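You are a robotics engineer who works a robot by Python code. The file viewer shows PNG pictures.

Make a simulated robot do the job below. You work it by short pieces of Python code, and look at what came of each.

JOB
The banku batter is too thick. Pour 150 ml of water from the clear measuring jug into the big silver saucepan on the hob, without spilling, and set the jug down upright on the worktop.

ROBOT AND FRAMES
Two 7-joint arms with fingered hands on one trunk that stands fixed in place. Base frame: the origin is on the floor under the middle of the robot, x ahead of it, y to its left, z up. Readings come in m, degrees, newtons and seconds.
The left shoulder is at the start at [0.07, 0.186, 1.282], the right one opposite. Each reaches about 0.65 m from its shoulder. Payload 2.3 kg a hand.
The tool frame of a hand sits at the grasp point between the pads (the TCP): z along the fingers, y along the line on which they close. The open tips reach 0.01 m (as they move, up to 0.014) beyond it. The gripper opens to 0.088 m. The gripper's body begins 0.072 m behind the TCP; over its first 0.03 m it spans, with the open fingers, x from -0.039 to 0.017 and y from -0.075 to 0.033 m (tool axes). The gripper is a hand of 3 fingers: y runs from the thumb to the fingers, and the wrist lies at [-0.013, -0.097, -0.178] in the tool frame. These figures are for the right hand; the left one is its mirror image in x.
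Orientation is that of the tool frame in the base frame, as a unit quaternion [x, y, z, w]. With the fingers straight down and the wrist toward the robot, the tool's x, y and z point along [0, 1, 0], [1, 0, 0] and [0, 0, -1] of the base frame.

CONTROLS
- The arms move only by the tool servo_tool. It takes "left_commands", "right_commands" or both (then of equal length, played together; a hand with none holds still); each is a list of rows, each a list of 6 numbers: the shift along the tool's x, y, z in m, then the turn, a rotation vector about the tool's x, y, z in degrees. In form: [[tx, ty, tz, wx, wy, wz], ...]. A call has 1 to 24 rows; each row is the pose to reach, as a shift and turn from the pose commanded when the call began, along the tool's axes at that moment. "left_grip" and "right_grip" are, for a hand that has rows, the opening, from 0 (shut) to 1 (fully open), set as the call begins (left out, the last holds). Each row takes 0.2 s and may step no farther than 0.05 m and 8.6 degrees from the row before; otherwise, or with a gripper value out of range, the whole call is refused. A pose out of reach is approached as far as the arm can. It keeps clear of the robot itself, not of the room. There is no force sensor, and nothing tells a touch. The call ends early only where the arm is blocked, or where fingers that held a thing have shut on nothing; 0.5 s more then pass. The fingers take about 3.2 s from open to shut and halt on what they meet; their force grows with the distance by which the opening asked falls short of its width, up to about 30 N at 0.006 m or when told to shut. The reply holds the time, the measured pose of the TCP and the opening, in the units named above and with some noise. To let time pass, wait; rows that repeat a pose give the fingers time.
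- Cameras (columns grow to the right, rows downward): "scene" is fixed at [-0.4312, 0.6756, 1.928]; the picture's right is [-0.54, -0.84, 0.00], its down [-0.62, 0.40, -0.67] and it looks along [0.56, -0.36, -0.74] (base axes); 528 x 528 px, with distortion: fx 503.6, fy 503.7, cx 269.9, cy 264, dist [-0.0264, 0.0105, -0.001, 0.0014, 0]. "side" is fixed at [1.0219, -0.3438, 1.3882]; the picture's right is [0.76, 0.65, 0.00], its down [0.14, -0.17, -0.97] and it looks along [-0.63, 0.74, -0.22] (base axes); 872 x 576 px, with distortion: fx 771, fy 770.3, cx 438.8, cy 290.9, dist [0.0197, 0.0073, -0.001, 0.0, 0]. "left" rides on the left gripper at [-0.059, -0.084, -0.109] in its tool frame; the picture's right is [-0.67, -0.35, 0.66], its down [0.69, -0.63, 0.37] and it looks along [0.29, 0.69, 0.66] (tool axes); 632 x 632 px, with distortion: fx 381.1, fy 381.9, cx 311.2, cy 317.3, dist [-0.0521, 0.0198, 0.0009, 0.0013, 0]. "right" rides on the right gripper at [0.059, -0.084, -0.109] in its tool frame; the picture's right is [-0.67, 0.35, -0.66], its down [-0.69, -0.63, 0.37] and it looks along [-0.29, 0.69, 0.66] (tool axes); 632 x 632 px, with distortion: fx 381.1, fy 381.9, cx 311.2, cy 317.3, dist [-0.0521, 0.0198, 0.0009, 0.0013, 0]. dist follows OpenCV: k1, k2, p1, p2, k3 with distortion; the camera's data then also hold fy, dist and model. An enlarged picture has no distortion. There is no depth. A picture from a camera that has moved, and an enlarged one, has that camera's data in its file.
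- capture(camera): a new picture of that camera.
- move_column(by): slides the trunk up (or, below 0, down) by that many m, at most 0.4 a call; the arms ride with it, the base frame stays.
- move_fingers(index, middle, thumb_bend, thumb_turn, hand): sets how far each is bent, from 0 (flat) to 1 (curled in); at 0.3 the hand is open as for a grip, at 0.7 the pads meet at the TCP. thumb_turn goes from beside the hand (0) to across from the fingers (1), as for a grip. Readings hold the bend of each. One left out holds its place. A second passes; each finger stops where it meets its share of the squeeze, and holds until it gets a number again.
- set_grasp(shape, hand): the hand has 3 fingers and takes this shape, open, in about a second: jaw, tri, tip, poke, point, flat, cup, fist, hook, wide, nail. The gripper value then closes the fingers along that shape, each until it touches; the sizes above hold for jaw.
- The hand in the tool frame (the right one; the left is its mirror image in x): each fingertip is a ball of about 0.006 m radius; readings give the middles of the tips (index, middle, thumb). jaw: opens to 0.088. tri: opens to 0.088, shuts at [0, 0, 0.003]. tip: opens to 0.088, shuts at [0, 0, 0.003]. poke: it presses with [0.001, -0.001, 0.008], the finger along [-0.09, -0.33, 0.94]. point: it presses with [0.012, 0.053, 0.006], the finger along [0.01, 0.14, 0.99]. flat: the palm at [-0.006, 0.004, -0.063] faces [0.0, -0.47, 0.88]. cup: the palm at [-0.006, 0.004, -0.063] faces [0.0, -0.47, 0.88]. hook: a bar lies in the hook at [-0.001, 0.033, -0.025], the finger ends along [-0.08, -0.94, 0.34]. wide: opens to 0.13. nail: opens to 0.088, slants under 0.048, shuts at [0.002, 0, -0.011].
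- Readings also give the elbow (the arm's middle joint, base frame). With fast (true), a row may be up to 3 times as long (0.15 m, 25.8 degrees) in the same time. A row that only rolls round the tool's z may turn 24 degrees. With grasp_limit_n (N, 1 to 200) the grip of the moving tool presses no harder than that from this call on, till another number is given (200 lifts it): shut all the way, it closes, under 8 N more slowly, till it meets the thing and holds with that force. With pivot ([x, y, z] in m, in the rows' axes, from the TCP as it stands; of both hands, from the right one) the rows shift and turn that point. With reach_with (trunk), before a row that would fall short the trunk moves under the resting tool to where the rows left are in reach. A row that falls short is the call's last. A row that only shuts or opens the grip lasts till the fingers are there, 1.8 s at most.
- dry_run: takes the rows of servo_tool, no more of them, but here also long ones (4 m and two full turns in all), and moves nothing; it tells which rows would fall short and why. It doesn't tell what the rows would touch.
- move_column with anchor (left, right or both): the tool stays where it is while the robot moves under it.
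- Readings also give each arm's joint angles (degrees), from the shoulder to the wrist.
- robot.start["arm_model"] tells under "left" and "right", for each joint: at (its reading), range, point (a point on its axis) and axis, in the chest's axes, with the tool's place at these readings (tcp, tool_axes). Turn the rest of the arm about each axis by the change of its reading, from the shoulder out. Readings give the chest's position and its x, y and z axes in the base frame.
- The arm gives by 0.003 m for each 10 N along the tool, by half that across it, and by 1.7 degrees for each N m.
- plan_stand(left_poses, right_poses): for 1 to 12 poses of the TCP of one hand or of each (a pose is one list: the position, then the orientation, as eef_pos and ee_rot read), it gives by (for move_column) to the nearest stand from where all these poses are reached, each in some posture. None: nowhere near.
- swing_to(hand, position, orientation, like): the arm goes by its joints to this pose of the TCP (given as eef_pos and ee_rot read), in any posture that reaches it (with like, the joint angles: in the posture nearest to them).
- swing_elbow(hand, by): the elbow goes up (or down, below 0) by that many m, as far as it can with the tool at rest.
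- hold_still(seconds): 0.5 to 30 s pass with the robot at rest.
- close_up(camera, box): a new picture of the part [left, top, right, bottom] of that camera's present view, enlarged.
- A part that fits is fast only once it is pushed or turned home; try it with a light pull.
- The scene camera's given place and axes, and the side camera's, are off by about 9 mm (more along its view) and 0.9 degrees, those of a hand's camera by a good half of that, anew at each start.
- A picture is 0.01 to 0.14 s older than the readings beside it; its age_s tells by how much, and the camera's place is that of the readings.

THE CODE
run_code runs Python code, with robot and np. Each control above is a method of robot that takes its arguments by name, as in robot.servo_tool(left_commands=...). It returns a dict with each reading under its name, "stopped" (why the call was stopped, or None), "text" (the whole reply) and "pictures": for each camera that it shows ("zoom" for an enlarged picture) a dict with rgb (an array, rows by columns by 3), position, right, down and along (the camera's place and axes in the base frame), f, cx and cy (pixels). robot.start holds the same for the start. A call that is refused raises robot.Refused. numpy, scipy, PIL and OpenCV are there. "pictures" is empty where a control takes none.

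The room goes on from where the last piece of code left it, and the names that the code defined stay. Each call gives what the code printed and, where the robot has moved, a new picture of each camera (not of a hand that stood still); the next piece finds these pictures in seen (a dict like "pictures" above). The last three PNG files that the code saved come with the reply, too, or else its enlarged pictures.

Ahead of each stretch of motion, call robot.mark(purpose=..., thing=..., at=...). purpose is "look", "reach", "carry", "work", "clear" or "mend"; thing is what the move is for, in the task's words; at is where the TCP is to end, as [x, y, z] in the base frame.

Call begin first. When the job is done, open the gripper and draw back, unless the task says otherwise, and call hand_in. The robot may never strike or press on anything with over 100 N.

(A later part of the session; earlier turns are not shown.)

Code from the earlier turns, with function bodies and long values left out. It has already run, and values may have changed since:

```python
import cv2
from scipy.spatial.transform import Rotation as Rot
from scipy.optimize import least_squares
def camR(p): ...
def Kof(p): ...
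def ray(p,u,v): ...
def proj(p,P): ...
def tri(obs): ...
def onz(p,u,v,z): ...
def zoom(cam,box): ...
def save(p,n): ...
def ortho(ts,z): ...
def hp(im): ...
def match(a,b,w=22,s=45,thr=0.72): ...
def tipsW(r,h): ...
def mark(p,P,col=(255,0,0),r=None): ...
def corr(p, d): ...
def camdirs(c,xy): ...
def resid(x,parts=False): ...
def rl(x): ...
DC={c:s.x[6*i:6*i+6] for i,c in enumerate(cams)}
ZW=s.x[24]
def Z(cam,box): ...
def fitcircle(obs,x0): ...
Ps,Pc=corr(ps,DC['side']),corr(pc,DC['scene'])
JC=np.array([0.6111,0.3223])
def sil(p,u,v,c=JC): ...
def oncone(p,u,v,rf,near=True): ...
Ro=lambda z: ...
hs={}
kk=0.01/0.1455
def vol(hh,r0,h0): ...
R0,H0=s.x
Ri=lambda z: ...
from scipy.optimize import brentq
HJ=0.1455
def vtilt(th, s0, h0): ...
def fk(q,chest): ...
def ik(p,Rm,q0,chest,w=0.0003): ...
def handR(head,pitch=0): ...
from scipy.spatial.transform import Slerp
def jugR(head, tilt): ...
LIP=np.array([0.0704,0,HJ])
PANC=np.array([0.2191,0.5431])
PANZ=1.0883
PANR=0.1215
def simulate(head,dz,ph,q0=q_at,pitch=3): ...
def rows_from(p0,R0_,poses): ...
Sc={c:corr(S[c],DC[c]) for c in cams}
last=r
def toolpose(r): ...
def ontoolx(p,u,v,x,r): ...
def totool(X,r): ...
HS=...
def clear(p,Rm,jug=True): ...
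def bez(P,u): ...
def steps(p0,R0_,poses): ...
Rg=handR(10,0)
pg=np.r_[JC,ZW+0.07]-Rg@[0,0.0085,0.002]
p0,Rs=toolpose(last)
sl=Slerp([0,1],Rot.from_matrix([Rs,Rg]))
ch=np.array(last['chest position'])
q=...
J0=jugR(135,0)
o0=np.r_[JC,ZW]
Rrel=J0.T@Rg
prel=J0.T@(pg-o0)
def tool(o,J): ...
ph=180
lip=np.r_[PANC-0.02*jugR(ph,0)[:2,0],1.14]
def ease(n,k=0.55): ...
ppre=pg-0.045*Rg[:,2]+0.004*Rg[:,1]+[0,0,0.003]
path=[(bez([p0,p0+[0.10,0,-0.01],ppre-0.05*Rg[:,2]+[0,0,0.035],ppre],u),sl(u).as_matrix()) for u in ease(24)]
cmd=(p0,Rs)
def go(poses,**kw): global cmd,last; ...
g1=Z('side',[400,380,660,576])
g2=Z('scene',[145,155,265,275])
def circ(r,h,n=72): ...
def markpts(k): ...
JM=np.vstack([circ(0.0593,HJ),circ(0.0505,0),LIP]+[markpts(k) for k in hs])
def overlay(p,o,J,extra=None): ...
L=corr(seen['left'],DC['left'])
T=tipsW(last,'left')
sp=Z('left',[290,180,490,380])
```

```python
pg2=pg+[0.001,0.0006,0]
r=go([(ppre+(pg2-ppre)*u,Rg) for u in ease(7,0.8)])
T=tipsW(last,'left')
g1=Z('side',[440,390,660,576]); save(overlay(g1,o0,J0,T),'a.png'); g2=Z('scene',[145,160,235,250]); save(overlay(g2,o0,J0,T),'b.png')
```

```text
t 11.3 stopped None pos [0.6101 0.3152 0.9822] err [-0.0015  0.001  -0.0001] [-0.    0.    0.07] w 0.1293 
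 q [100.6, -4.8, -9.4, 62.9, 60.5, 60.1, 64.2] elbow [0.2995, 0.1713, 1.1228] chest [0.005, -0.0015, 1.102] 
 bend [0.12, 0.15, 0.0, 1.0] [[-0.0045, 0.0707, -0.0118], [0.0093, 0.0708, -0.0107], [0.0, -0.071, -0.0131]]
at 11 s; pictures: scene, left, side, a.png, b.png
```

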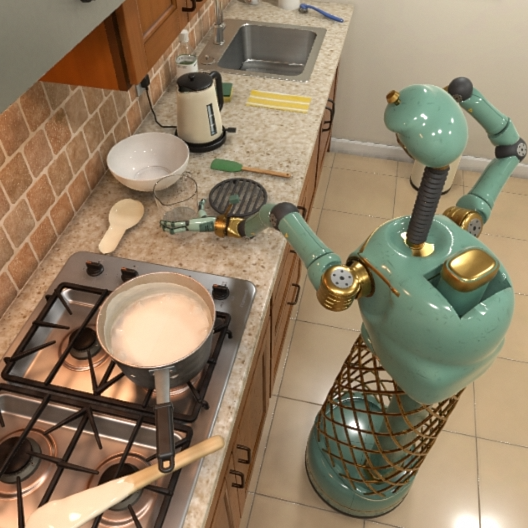

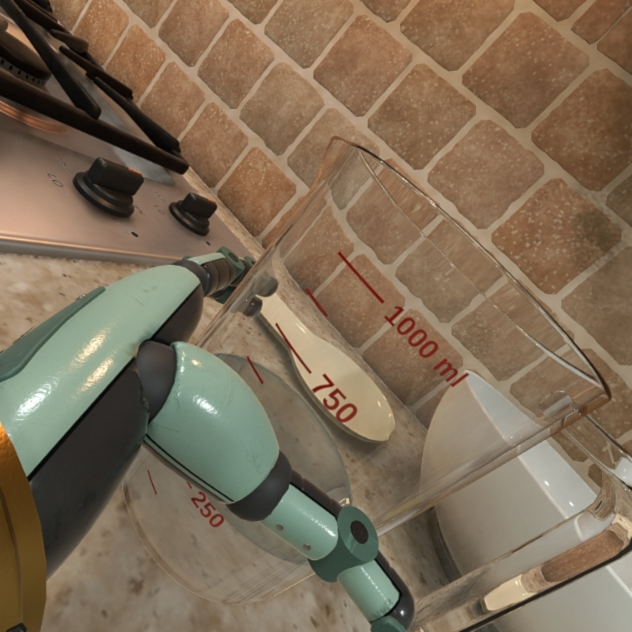

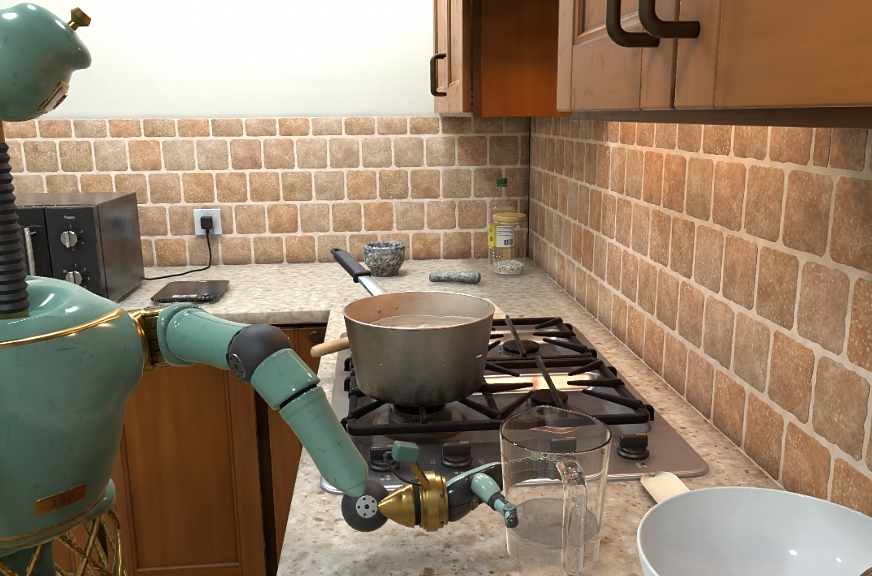

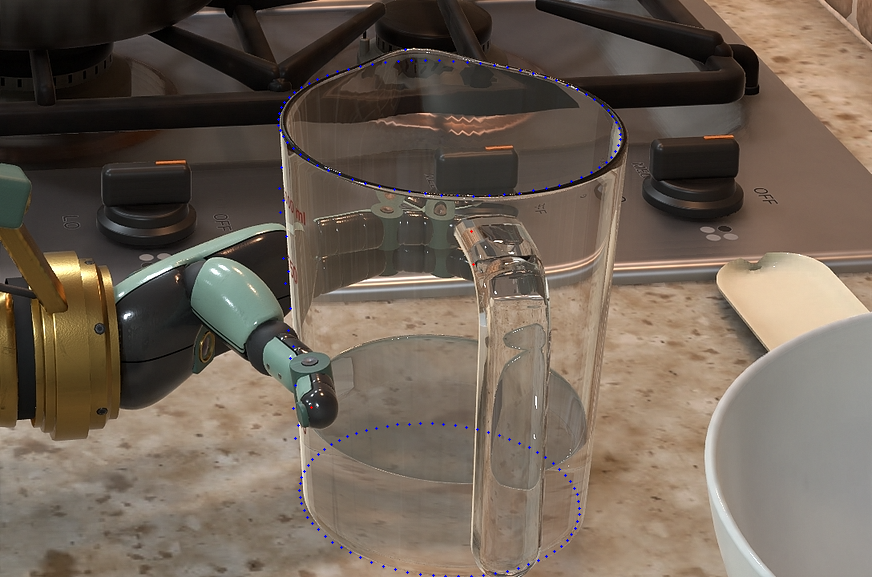

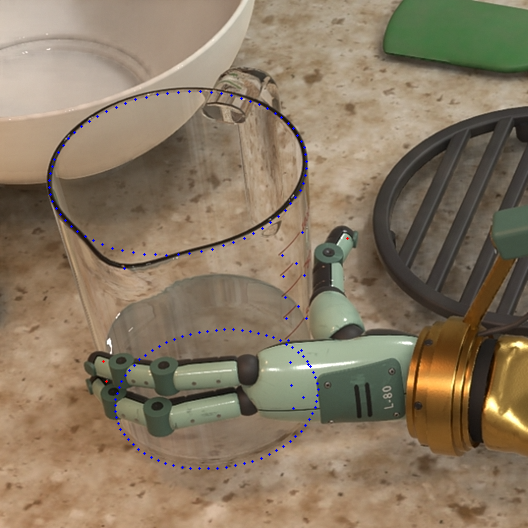

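```python
Lbefore=corr(seen['left'],DC['left']); rbefore=last
r=go([cmd],left_grip=0.0); print(r['text'])
T=tipsW(last,'left')
g1=Z('side',[440,390,660,576]); save(overlay(g1,o0,J0,T),'a.png'); g2=Z('scene',[145,160,235,250]); save(overlay(g2,o0,J0,T),'b.png')
```

```text
t 12.8 stopped None pos [0.6101 0.3152 0.9819] err [-0.0015  0.001  -0.0004] [-0.    0.    0.07] w 0.1153 
 q [100.6, -4.8, -9.4, 63.0, 60.4, 60.1, 64.4] elbow [0.2995, 0.1713, 1.1228] chest [0.0051, -0.0012, 1.102] 
 bend [0.21, 0.23, 0.0, 1.0] [[-0.0046, 0.062, -0.0083], [0.0086, 0.0604, -0.0027], [-0.0014, -0.0583, -0.0032]]
t: 12.8
left_eef_pos: [0.6101, 0.3152, 0.9819]
left_ee_rot: [-0.062, 0.704, 0.062, 0.704]
left_gripper_width: 0.1153
left_shape: wide
left_bend: [0.21, 0.23, 0.0, 1.0]
left_fingertips: [[-0.0046, 0.062, -0.0083], [0.0086, 0.0604, -0.0027], [-0.0014, -0.0583, -0.0032]]
left_joint angles: [100.6, -4.8, -9.4, 63.0, 60.4, 60.1, 64.4]
left_elbow: [0.2995, 0.1713, 1.1228]
right_eef_pos: [0.3458, -0.2571, 1.1706]
right_ee_rot: [0.707, 0.707, 0.0, -0.001]
right_gripper_width: 0.0875
right_shape: jaw
right_bend: [0.3, 0.3, 0.3, 0.97]
right_fingertips: [[0.0046, 0.0492, 0.0014], [-0.0094, 0.0503, 0.003], [-0.0008, -0.0502, 0.0007]]
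right_joint angles: [153.3, 63.4, 79.2, 101.8, 104.0, 100.0, -141.5]
right_elbow: [0.1295, -0.378, 1.2097]
left joints allow a turn about the tool's z of: [360.0, -360.0]
trunk travel left (down, up): [-0.66, 0.18]
chest position: [0.0051, -0.0012, 1.102]
chest axes: [[1.0, 0.0, -0.0043], [0.0, 1.0, 0.0008], [0.0043, -0.0008, 1.0]]
at 13 s; pictures: scene, left, side, a.png, b.png
```

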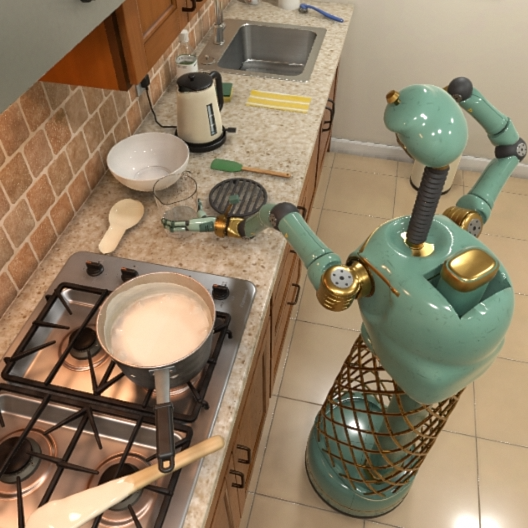

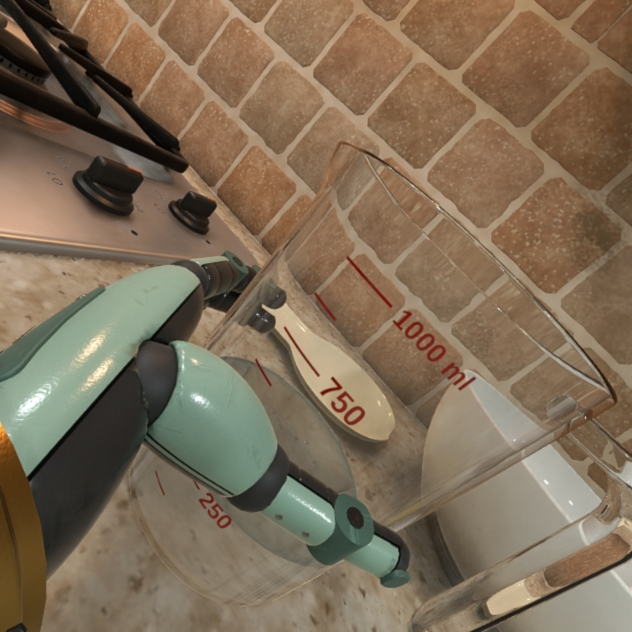

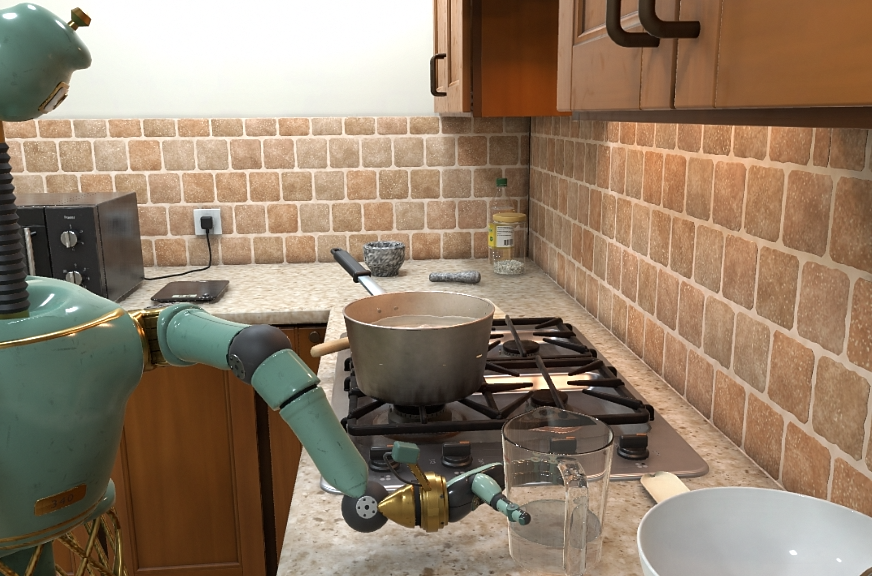

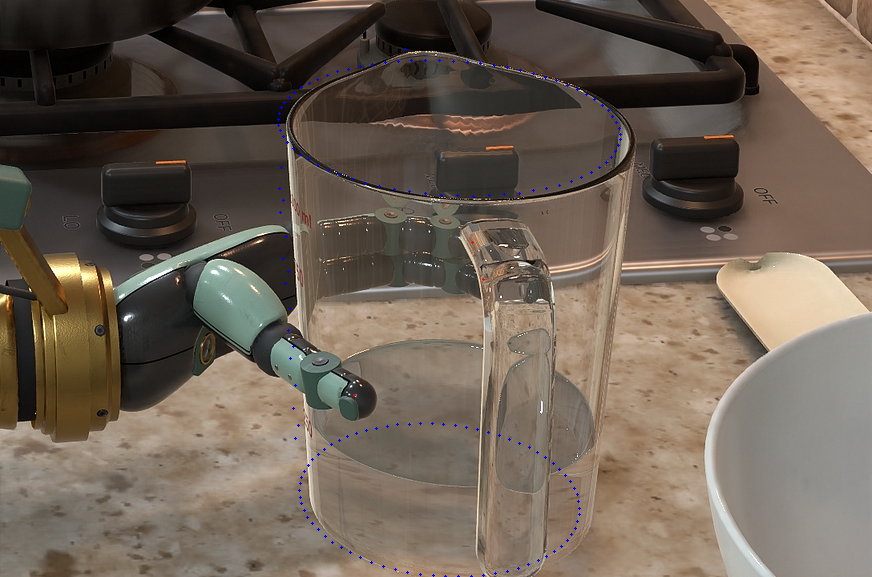

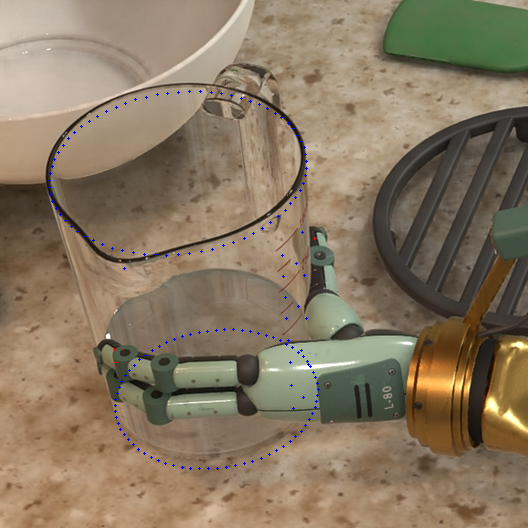

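```python
from scipy.ndimage import map_coordinates, gaussian_filter
def red(im):
    f=im.astype(np.float32)+4
    a=(f[...,0]-f[...,1])/(f[...,0]+f[...,1]); b=(f[...,1]-f[...,2])/(f[...,1]+f[...,2])
    return np.clip((a-1.3*np.maximum(b,0)-0.08)/0.14,0,1)
rim=fitcircle([(g1,[(288,125),(300,152),(340,176),(400,192),(470,199),(540,193),(600,177),(632,140),(615,108)]),(g2,[(48,175),(65,133),(110,98),(170,85),(240,92),(290,122),(304,160),(280,205)])],[0.61,0.32,1.06,0.058]); print(rim)
JC1=rim[0][:2]
BOX=[110,120,550,560]
ref=Z('left',BOX); rr=red(ref['rgb'])
save(np.hstack([ref['rgb'],np.repeat((rr*255).astype(np.uint8)[...,None],3,2)]),'a.png')
L=corr(seen['left'],DC['left'])
obs=np.array([(391,307),(348,257),(335,320),(316,293),(319,376),(285,327),(271,386),(256,359),(164,495),(155,471)],float)
PM=np.vstack([markpts(k) for k in (1000,875,750,625,125)])
s=least_squares(lambda x:(proj(L,x[:3]+PM@jugR(x[3],0).T)-obs).ravel(),np.r_[JC1,ZW,135],x_scale=[.01,.01,.01,5]); print(s.x,np.round(s.fun,1))
o1=s.x[:3];J1=jugR(s.x[3],0); rgrasp=last
print('jug centre in tool',totool(o1+[0,0,0.07],last), 'spout',tri([(g1,422,52),(g2,122,259)]))
```

```text
(array([0.6158, 0.3212, 1.0584, 0.0596]), array([-0.5,  0.9,  1.1,  0.2, -0.1, -1.1,  0.1,  0.1,  0.4, -0.7, -0.4,  1.7,  0. , -0.9, -0.7, -0. , -0.1]))
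[  0.6125   0.3188   0.9127 131.8002] [ 0.6  0.2 -0.1  0.3  0.4 -0.6 -0.3 -0.1 -0.6  0.5 -0.4  0.4 -0.1 -0.7  0.1  0.1 -0.4 -0.3  0.6  0.2]
jug centre in tool [-0.0008  0.0031  0.003 ] spout (array([0.5684, 0.3709, 1.0582]), array([0.0012, 0.0012]))
at 13 s; pictures: a.png
```

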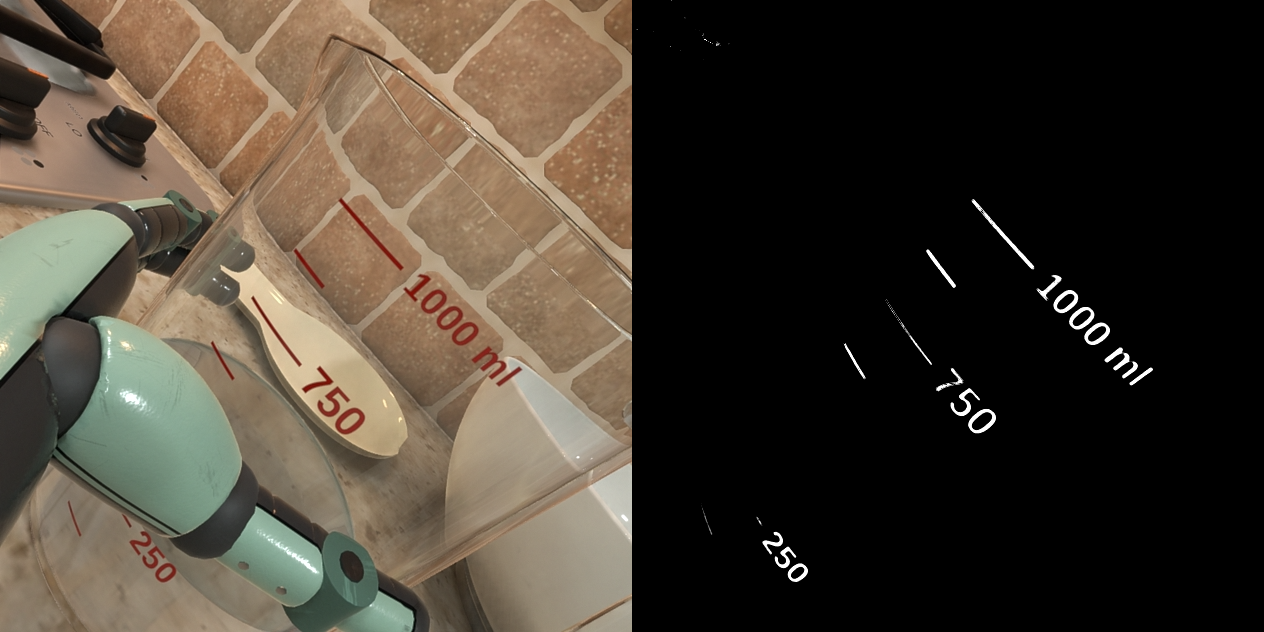

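```python
s=least_squares(lambda x:np.r_[(proj(L,x[:3]+PM@jugR(x[3],0).T)-obs).ravel(),(x[:2]-JC1)/0.0006],np.r_[JC1,ZW,135],x_scale=[.01,.01,.01,5]); print(s.x)
o1=s.x[:3];HEAD1=s.x[3];J1=jugR(HEAD1,0)
def hitjug(p,u,v,o,J,rf,near=True):
    oo=J.T@(p['position']-o); d=J.T@ray(p,u,v)
    a0=rf(0.); k=(rf(0.1)-a0)/0.1
    A=d[0]**2+d[1]**2-(k*d[2])**2;B=2*(oo[0]*d[0]+oo[1]*d[1]-(a0+k*oo[2])*k*d[2]);C=oo[0]**2+oo[1]**2-(a0+k*oo[2])**2
    D=B*B-4*A*C
    if D<0: return np.full(3,np.nan)
    return oo+d*(-B+(-1 if near else 1)*np.sqrt(D))/(2*A)
vs,us=np.nonzero(rr>0.6); m=(vs>150); vs,us=vs[m],us[m]
RP=np.array([hitjug(ref,u,v,o1,J1,lambda h:Ro(ZW+h)+0.0002) for u,v in zip(us,vs)]); print(len(RP))
refv={sg:gaussian_filter(rr,sg)[vs,us] for sg in (8,4,2,1)}
def rel(p,o,J): Rm=camR(p); return Rm@(o-p['position']),Rm@J
oc0,Jc0=rel(ref,o1,J1); xs_last=np.zeros(6); CEN=np.array([0,0,0.07])
def track(name=None):
    global xs_last
    p=Z('left',BOX); r_=red(p['rgb']); x=xs_last.copy()
    def pose(x):
        dR=Rot.from_rotvec(x[3:]).as_matrix(); return oc0+Jc0@(x[:3]+CEN-dR@CEN),Jc0@dR
    def uvf(x):
        oc,Jc=pose(x); c=oc+RP@Jc.T; return p['f']*c[:,0]/c[:,2]+p['cx'],p['f']*c[:,1]/c[:,2]+p['cy']
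    for sg in (8,4,2,1):
        g=gaussian_filter(r_,sg)
        def f(x):
            u,v=uvf(x); return np.r_[map_coordinates(g,[v,u],order=1)-(refv[sg] if sg>1 else 1.0),(x-xs_last)/[.01,.01,.01,.2,.2,.2]*(1 if sg>2 else 0.1)]
        s=least_squares(f,x,x_scale=[.001]*3+[.02]*3,diff_step=None); x=s.x
    xs_last=x; oc,Jc=pose(x); Rm=camR(p); o=p['position']+Rm.T@oc; J=Rm.T@Jc
    u,v=uvf(x); sc=map_coordinates(r_,[v,u],order=1).mean()
    print('slip mm',np.round(x[:3]*1000,1),'deg',np.round(np.degrees(x[3:]),2),'score',round(float(sc),2),'| tilt',round(np.degrees(np.arccos(J[2,2])),2),'side lean',round(np.degrees(np.arcsin(J[2,1])),2),'lip',o+J@LIP)
    if name:
        im=p['rgb'].copy(); im[np.clip(v.round().astype(int),0,631),np.clip(u.round().astype(int),0,631)]=(0,0,255); save(im,name)
    return o,J
track()
cgrasp=cmd
robot.mark(purpose='carry',thing='clear measuring jug',at=[0.35,0.54,1.19])
c0=cmd
r=go([(c0[0]+np.array([0,0,0.03])*u,c0[1]) for u in ease(7,0.8)])
o,J=track('a.png')
```

```text
[  0.613    0.3198   0.9124 132.0842]
2855
slip mm [ 0.  0. -0.] deg [-0.    0.    0.01] score 0.94 | tilt 0.42 side lean -0.01 lip [0.5658 0.372  1.0579]
t 15.1 stopped None pos [0.6108 0.3148 1.0113] err [-0.0008  0.0006 -0.001 ] [-0.01  0.08  0.06] w 0.1095 
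 q [107.6, -5.2, -9.0, 68.9, 60.2, 59.2, 63.6] elbow [0.2943, 0.1691, 1.152] chest [0.0065, -0.0005, 1.1013] 
 bend [0.25, 0.26, 0.0, 1.0] [[-0.0047, 0.0582, -0.0049], [0.0112, 0.0559, -0.0012], [0.0007, -0.0602, -0.0033]]
slip mm [-4.3  1.7 -3. ] deg [ 5.2  -3.31 -1.85] score 0.92 | tilt 6.22 side lean 5.22 lip [0.5791 0.3705 1.0878]
at 15 s; pictures: scene, left, side, a.png
```

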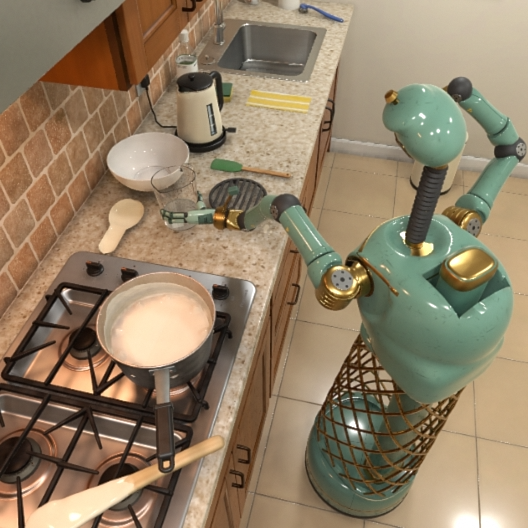

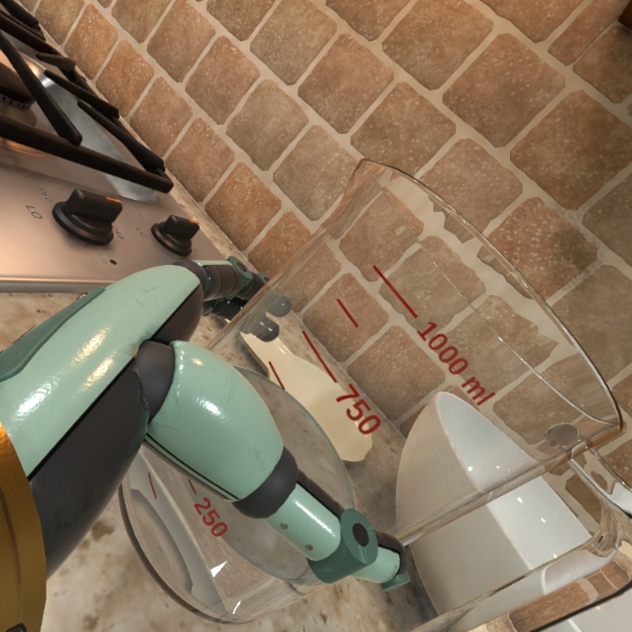

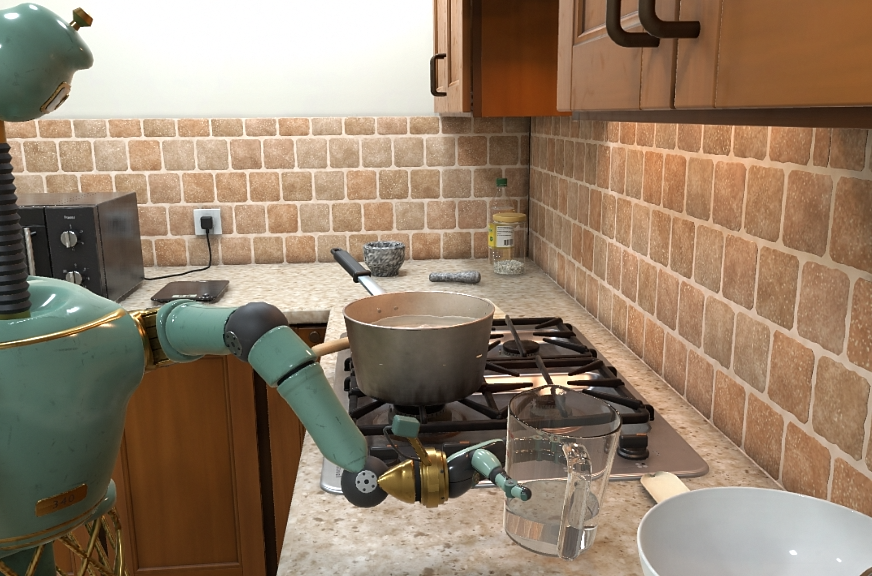

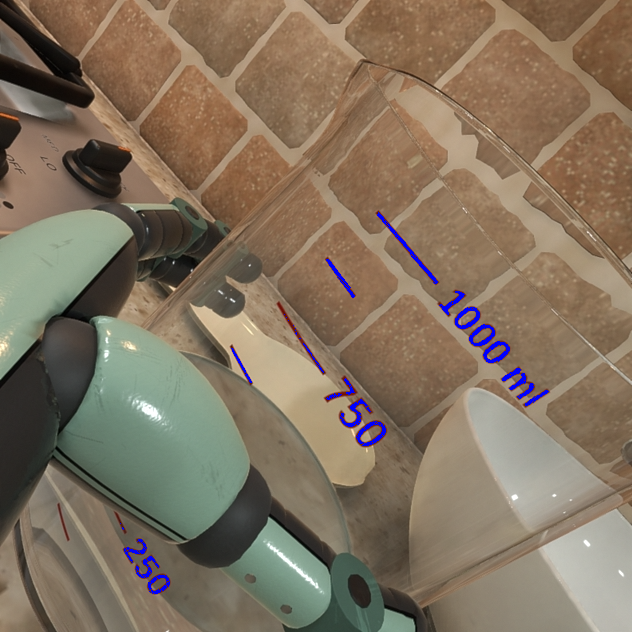

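```python
r=robot.hold_still(seconds=1.5); last=r
print(r['t'],r['left_gripper_width'],r['left_bend'],r['left_fingertips'])
o,J=track()
T=tipsW(last,'left')
g1=Z('side',[440,370,660,570]); save(overlay(g1,o,J,T),'a.png'); g2=Z('scene',[140,155,230,245]); save(overlay(g2,o,J,T),'b.png')
print(totool(o+J@CEN,last))
```

```text
16.6 0.1089 [0.25, 0.26, 0.0, 1.0] [[-0.0047, 0.0582, -0.0049], [0.0112, 0.0559, -0.0012], [0.0012, -0.0593, -0.0045]]
slip mm [-4.4  1.7 -3. ] deg [ 4.94 -3.29 -1.94] score 0.92 | tilt 6.03 side lean 4.97 lip [0.579  0.3702 1.0878]
[ 0.0027 -0.0002  0.0057]
at 17 s; pictures: scene, side, a.png, b.png
```

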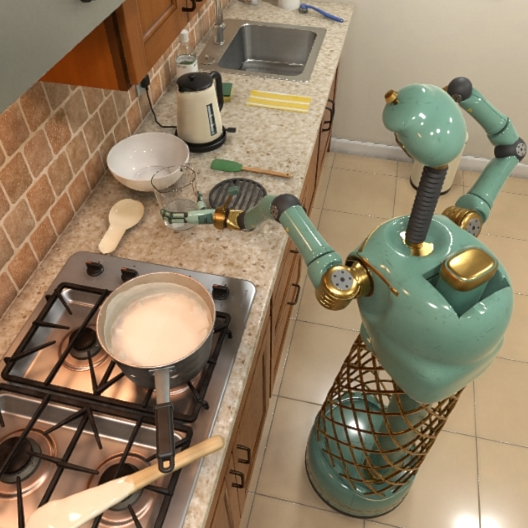

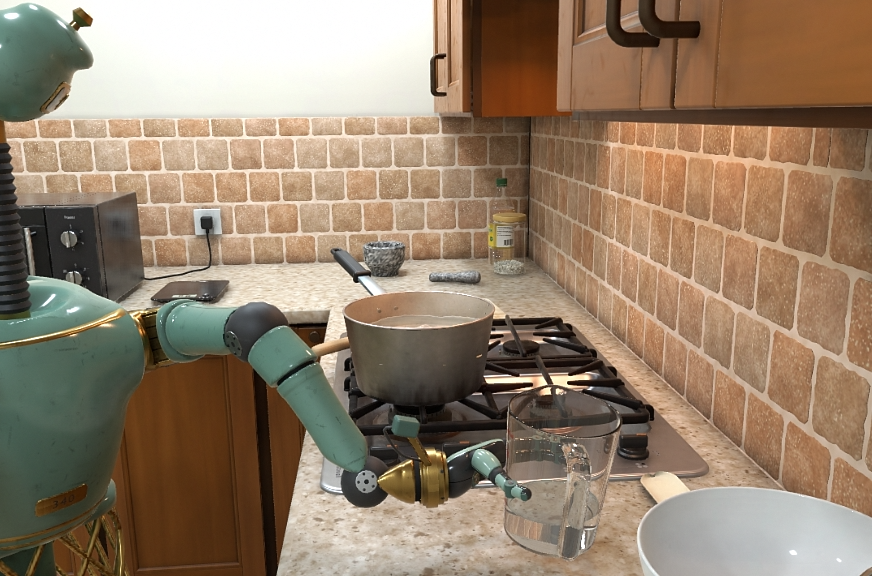

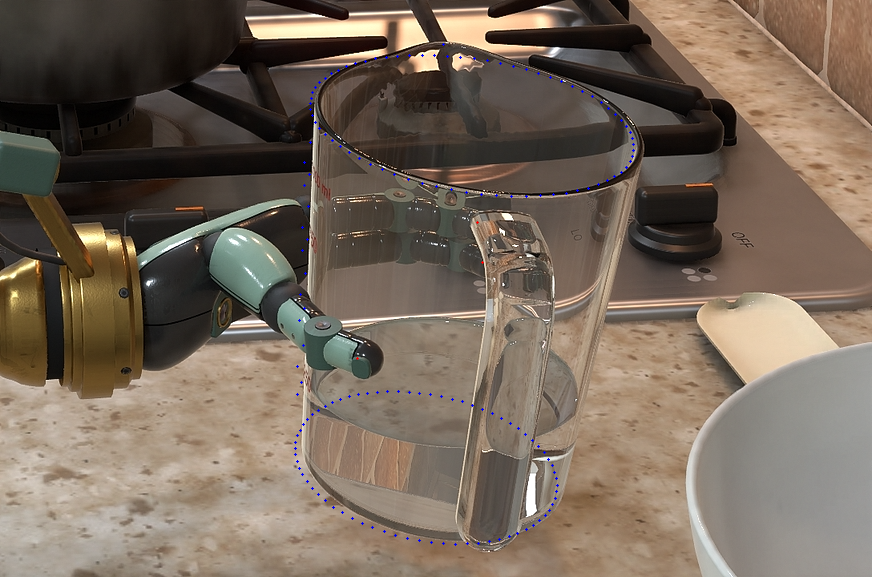

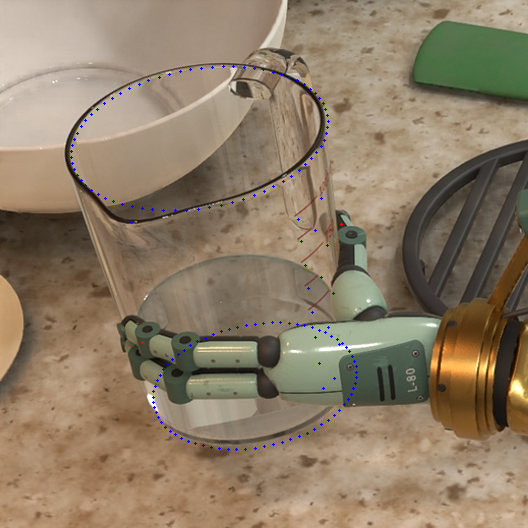

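```python
HS=np.array([[0,-.0375,-.0445,.010],[0,-.053,-.021,.009],[0,-.06,-.004,.008],[-.012,.027,-.068,.009],[.011,.025,-.0686,.009],[-.009,.048,-.038,.009],[.011,.054,-.039,.009],[-.007,.055,-.019,.008],[.011,.058,-.016,.008],[-.005,.058,-.005,.008],[.011,.056,-.001,.008],
 [0,-.037,-.062,.012],[.006,-.01,-.088,.02],[-.015,.01,-.08,.012],[.013,-.055,-.122,.036],[.013,-.097,-.178,.032],[-.059,-.09,-.116,.022]])
JS=np.vstack([circ(Ro(ZW+h),h,48) for h in np.linspace(0,HJ,30)]+[LIP])
def setrel(o,J,pose):
    global Rrel,prel
    Rrel=J.T@pose[1]; prel=J.T@(pose[0]-o)
def panclear(W,r=0):
    d=np.linalg.norm(W[:,:2]-PANC,axis=1)-PANR
    return (np.hypot(d,np.maximum(0,W[:,2]-PANZ))-r-0.002).min()
def chk(o,J):
    p,Rm=tool(o,J); W=o+JS@J.T
    return np.round([panclear(W),panclear(p+HS[:,:3]@Rm.T,HS[:,3]),W[:,2].min()],3)
U,_,Vt=np.linalg.svd(J); J=U@Vt
setrel(o,J,cmd)
PH=180
def pourpose(t,back,z):
    Jt=jugR(PH,t); lip=np.r_[PANC-back*jugR(PH,0)[:2,0],z]; return lip-Jt@LIP,Jt
for t in (15,30,45,52,60,66,70,76):
    print(t,[(b,z,chk(*pourpose(t,b,z))[:2].tolist()) for b,z in [(0.10,1.20),(0.07,1.18),(0.05,1.165),(0.05,1.15),(0.05,1.14)]])
print('batter',tri([(Ps,448,258),(Pc,137,322)]), fitcircle([(Pc,[(108,260),(140,195),(200,150),(285,130),(370,155),(420,215)])],[0.219,0.543,1.04,0.11])[0])
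f=lambda x:[np.linalg.norm(onz(Pc,u,v,x[0])[:2]-PANC)-x[1] for u,v in [(108,260),(140,195),(200,150),(285,130),(370,155),(420,215)]]
print(least_squares(f,[1.03,0.11]).x)
```

```text
15 [(0.1, 1.2, [0.024, 0.017]), (0.07, 1.18, [-0.002, -0.002]), (0.05, 1.165, [-0.002, -0.009]), (0.05, 1.15, [-0.002, -0.009]), (0.05, 1.14, [-0.002, -0.009])]
30 [(0.1, 1.2, [0.052, 0.034]), (0.07, 1.18, [0.016, 0.007]), (0.05, 1.165, [-0.001, -0.005]), (0.05, 1.15, [-0.002, -0.007]), (0.05, 1.14, [-0.002, -0.01])]
45 [(0.1, 1.2, [0.078, 0.056]), (0.07, 1.18, [0.043, 0.023]), (0.05, 1.165, [0.019, 0.007]), (0.05, 1.15, [0.008, -0.004]), (0.05, 1.14, [0.001, -0.007])]
52 [(0.1, 1.2, [0.088, 0.067]), (0.07, 1.18, [0.055, 0.033]), (0.05, 1.165, [0.031, 0.014]), (0.05, 1.15, [0.019, -0.001]), (0.05, 1.14, [0.011, -0.011])]
60 [(0.1, 1.2, [0.099, 0.079]), (0.07, 1.18, [0.068, 0.046]), (0.05, 1.165, [0.045, 0.025]), (0.05, 1.15, [0.032, 0.01]), (0.05, 1.14, [0.023, 0.001])]
66 [(0.1, 1.2, [0.105, 0.088]), (0.07, 1.18, [0.076, 0.055]), (0.05, 1.165, [0.055, 0.034]), (0.05, 1.15, [0.041, 0.019]), (0.05, 1.14, [0.032, 0.01])]
70 [(0.1, 1.2, [0.109, 0.094]), (0.07, 1.18, [0.082, 0.061]), (0.05, 1.165, [0.062, 0.04]), (0.05, 1.15, [0.047, 0.025]), (0.05, 1.14, [0.038, 0.016])]
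76 [(0.1, 1.2, [0.112, 0.101]), (0.07, 1.18, [0.089, 0.07]), (0.05, 1.165, [0.071, 0.049]), (0.05, 1.15, [0.056, 0.034]), (0.05, 1.14, [0.046, 0.025])]
batter (array([0.1842, 0.6223, 1.0464]), array([0.0204, 0.0204])) [-0.4298  0.6776  1.9362  0.    ]
[1.0317 0.1027]
at 17 s; pictures: none, as the robot has not moved
```

```python
oe,Je=pourpose(25,0.11,1.20)
ca=o+J@CEN; ce=oe+Je@CEN
hd0=np.degrees(np.arctan2(J[1,0],J[0,0])); res0=Rot.from_matrix(jugR(hd0,0).T@J).as_rotvec()
path=[];q=np.array(last['left_joint angles']);ch=np.array(last['chest position']); ok=True
for i,u in enumerate(ease(24,0.85)):
    c=bez([ca,ca+[-0.015,0,0.13],ce+[0.11,-0.07,0.005],ce],u)
    Jt=jugR(hd0+(PH-hd0)*u**1.4,25*u**2)@Rot.from_rotvec(res0*(1-u)**2).as_matrix(); ot=c-Jt@CEN
    path.append(tool(ot,Jt)); q,e,er=ik(*path[-1],q,ch); k=chk(ot,Jt); ok&=bool(k[:2].min()>0.02 and e<0.002)
    if i%3==2: print(np.round(c,3),k,np.round(q),round(e,4))
print(steps(*cmd,path),ok)
d=robot.dry_run(left_commands=rows_from(*cmd,path[1::2]+[tool(*pourpose(52,.055,1.168)),tool(*pourpose(78,.05,1.135))]))['text'];print(d)
if ok and d.startswith('every'):
    robot.mark(purpose='carry',thing='clear measuring jug',at=[float(v) for v in path[-1][0]])
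    r=go(path); o,J=track()
    save(overlay(Z('side',[300,190,560,362]),o,J),'a.png')
```

```text
[0.615 0.316 1.02 ] [0.274 0.252 0.945] [108.  -5.  -9.  68.  62.  59.  61.] 0.0
[0.609 0.321 1.049] [0.266 0.245 0.976] [114.  -5.  -8.  71.  64.  59.  59.] 0.0
[0.592 0.347 1.095] [0.242 0.22  1.023] [121.  -4.  -9.  74.  68.  60.  56.] 0.0
[0.556 0.403 1.136] [0.191 0.168 1.061] [127.   0. -11.  75.  74.  63.  54.] 0.0
[0.507 0.469 1.156] [0.13  0.108 1.077] [129.   6. -14.  74.  79.  68.  55.] 0.0
[0.461 0.516 1.162] [0.084 0.062 1.079] [129.  12. -17.  71.  82.  72.  58.] 0.0
[0.434 0.537 1.162] [0.06  0.04  1.077] [129.  14. -18.  69.  85.  74.  60.] 0.0
[0.425 0.543 1.161] [0.052 0.033 1.077] [129.  15. -19.  69.  85.  75.  61.] 0.0
(np.float64(0.028718784043878617), np.float64(4.974968449270464)) True
every row is in reach
left fingertips at the last pose, as now bent (base frame): [[0.338, 0.564, 1.134], [0.353, 0.568, 1.136], [0.363, 0.507, 1.233]]
t 22.6 stopped None pos [0.4196 0.5404 1.1626] err [-0.0018  0.0022 -0.0006] [-0.28 -0.05  0.24] w 0.1058 
 q [130.0, 14.4, -20.3, 70.4, 86.6, 73.9, 62.2] elbow [0.2521, 0.2489, 1.2272] chest [0.0059, 0.0015, 1.1031] 
 bend [0.26, 0.26, 0.0, 1.0] [[-0.0038, 0.0573, -0.004], [0.0098, 0.0558, 0.0008], [-0.0004, -0.0587, -0.0032]]
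slip mm [-5.4  1.2 -3. ] deg [ 6.16 -3.99 -2.61] score 0.89 | tilt 24.23 side lean 1.13 lip [0.3295 0.5477 1.2031]
at 23 s; pictures: scene, left, side, a.png
```

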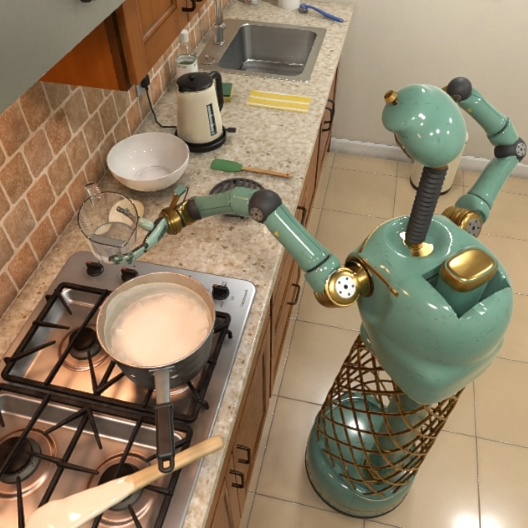

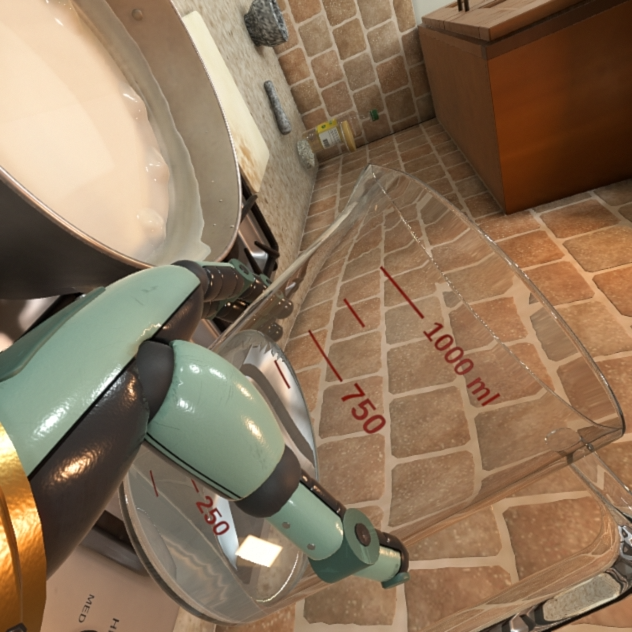

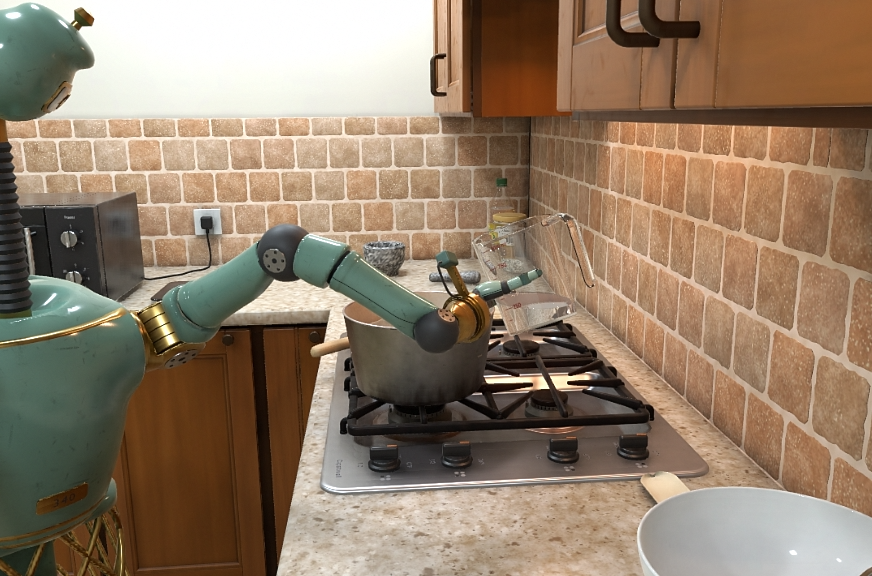

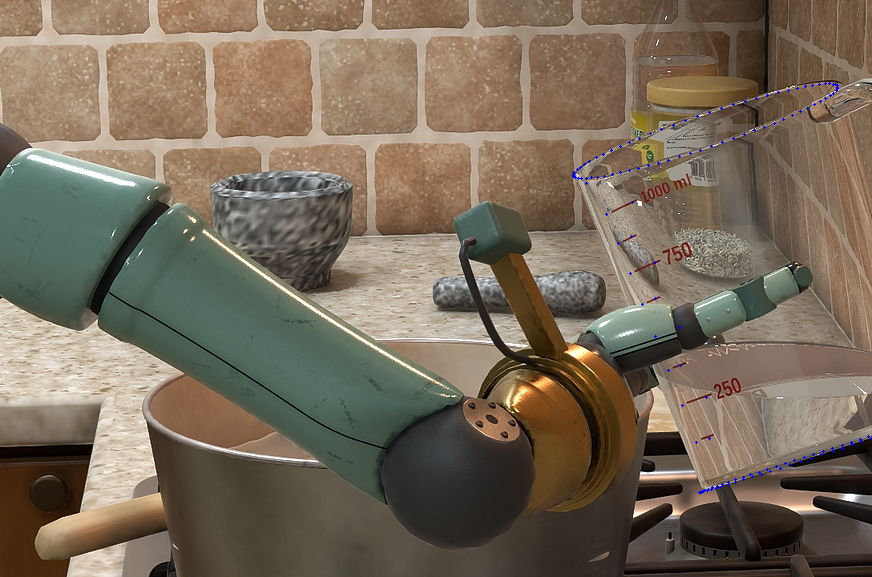

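```python
def orth(J): U,_,Vt=np.linalg.svd(J); return U@Vt
def tiltpath(o,J,t,back,z,n,k=0.8):
    J=orth(J); setrel(o,J,cmd)
    oe,Je=pourpose(t,back,z); la=o+J@LIP; le=oe+Je@LIP
    sl=Slerp([0,1],Rot.from_matrix([J,Je])); P=[];cl=[]
    for u in ease(n,k):
        Jt=sl(min(u,1)).as_matrix(); ot=la+(le-la)*u-Jt@LIP; P.append(tool(ot,Jt)); cl.append(chk(ot,Jt)[:2])
    print('min clearance',np.min(cl,0)); return P,np.min(cl)
path,c=tiltpath(o,J,55,0.052,1.166,14)
if c>0.012:
    robot.mark(purpose='work',thing='pour 150 ml of water from the jug into the saucepan',at=[float(v) for v in path[-1][0]])
    r=go(path); o,J=track()
def views(o,J,ov=True):
    global vs_,vc_
    c=proj(Sc['side'],o+J@CEN)[0]; vs_=Z('side',[c[0]-80,c[1]-48,c[0]+80,c[1]+58])
    c=proj(Sc['scene'],o+J@CEN)[0]; vc_=Z('scene',[c[0]-44,c[1]-30,c[0]+52,c[1]+66])
    save(overlay(vs_,o,J) if ov else vs_,'a.png');save(overlay(vc_,o,J) if ov else vc_,'b.png')
views(o,J)
```

```text
min clearance [0.039 0.017]
t 25.6 stopped None pos [0.368  0.5366 1.1773] err [-0.0027  0.0007 -0.0014] [-0.41  0.02 -0.21] w 0.1045 
 q [141.3, 14.4, -21.4, 84.3, 84.8, 73.3, 95.3] elbow [0.2229, 0.2537, 1.2615] chest [0.0054, 0.0016, 1.1031] 
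 bend [0.25, 0.26, 0.0, 1.0] [[-0.0038, 0.0573, -0.004], [0.0098, 0.0558, 0.0008], [0.0008, -0.0589, -0.0037]]
slip mm [-5.7  0.9 -2.8] deg [ 5.67 -3.89 -2.87] score 0.89 | tilt 54.95 side lean -0.6 lip [0.2699 0.5434 1.167 ]
at 26 s; pictures: scene, left, side, a.png, b.png
```

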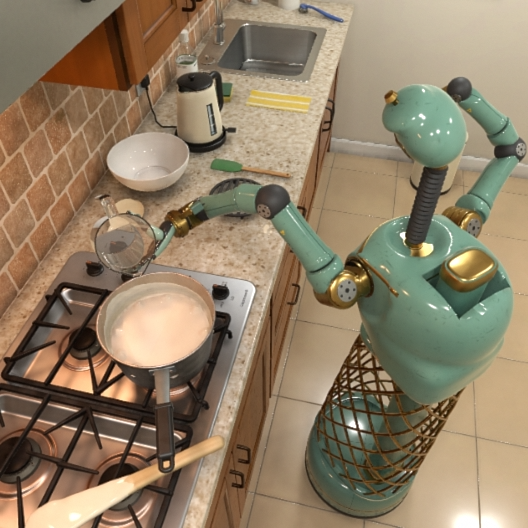

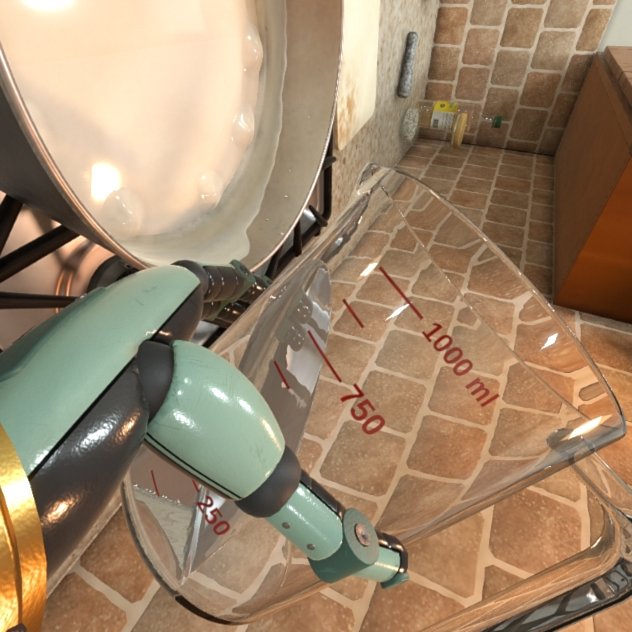

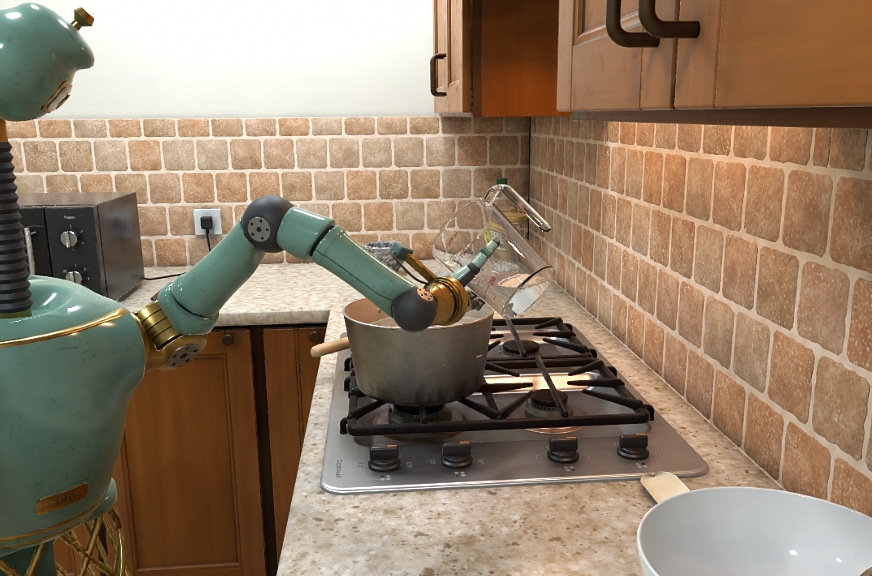

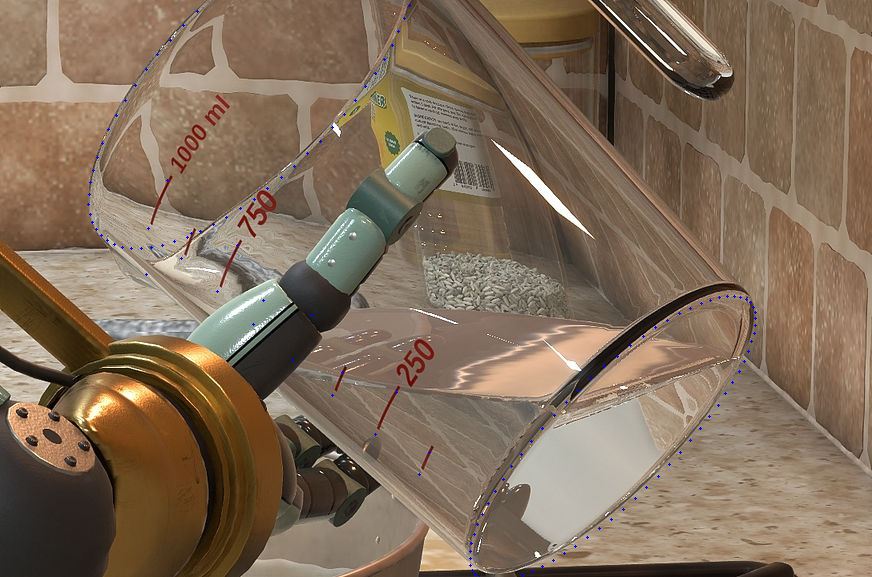

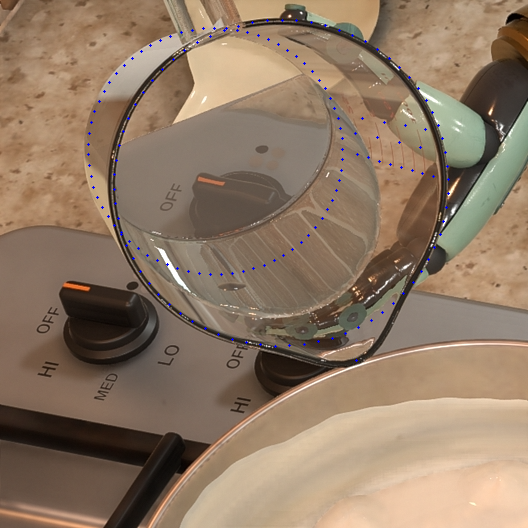

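```python
rin=lambda h:R0+kk*(h-H0)
def align(p,o,J):
    r_=red(p['rgb']); uv=proj(p,o+RP@J.T); best=None
    g=gaussian_filter(r_,1.0)
    for du in np.arange(-16,16.1,0.5):
        for dv in np.arange(-16,16.1,0.5):
            sc=map_coordinates(g,[uv[::4,1]+dv,uv[::4,0]+du],order=1).mean()
            if best is None or sc>best[0]: best=(sc,du,dv)
    q=dict(p);q['cx']=p['cx']+best[1];q['cy']=p['cy']+best[2]; print('align',np.round(best,2)); return q
def vlevel(J,d): # d: height of the surface over the jug origin
    t=np.arccos(J[2,2]); return vtilt(np.degrees(t),0,d/np.cos(t))
def readvol(p,pts,o,J,near=True):
    return np.round([vlevel(J,J[2]@hitjug(p,u,v,o,J,rin,near)) for u,v in pts])
def contour(o,J,Vv):
    d=brentq(lambda d:vlevel(J,d)-Vv,-0.05,0.1); n=J[2]; a=np.linspace(0,2*np.pi,120); e=n[0]*np.cos(a)+n[1]*np.sin(a)
    h=(d-e*rin(0))/(n[2]+e*kk); m=(h>H0)&(h<HJ); return o+np.c_[rin(h)*np.cos(a),rin(h)*np.sin(a),h][m]@J.T
def drawv(p,o,J,Vs,name):
    im=p['rgb'].copy()
    for Vv,col in zip(Vs,[(0,0,255),(0,200,0),(255,0,255)]):
        for u,v in proj(p,contour(o,J,Vv)): cv2.circle(im,(int(round(u)),int(round(v))),1,col,-1)
    save(im,name)
va=align(vs_,o,J); L=corr(seen['left'],DC['left'])
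print('side near',readvol(va,[(340,380),(400,390),(460,396),(520,398)],o,J),'far',readvol(va,[(370,308),(450,309)],o,J,False))
print('hand near',readvol(L,[(193,575),(205,520),(245,352),(280,295)],o,J),'far',readvol(L,[(330,300),(318,385),(297,445)],o,J,False))
hz=Z('left',[110,150,590,630])
drawv(va,o,J,[255],'a.png');drawv(vc_,o,J,[255],'b.png');drawv(hz,o,J,[255],'c.png')
```

```text
align [ 0.61  4.   -5.  ]
side near [239. 244. 252. 265.] far [248. 251.]
hand near [289. 296. 216. 236.] far [237. 252. 233.]
at 26 s; pictures: a.png, b.png, c.png
```

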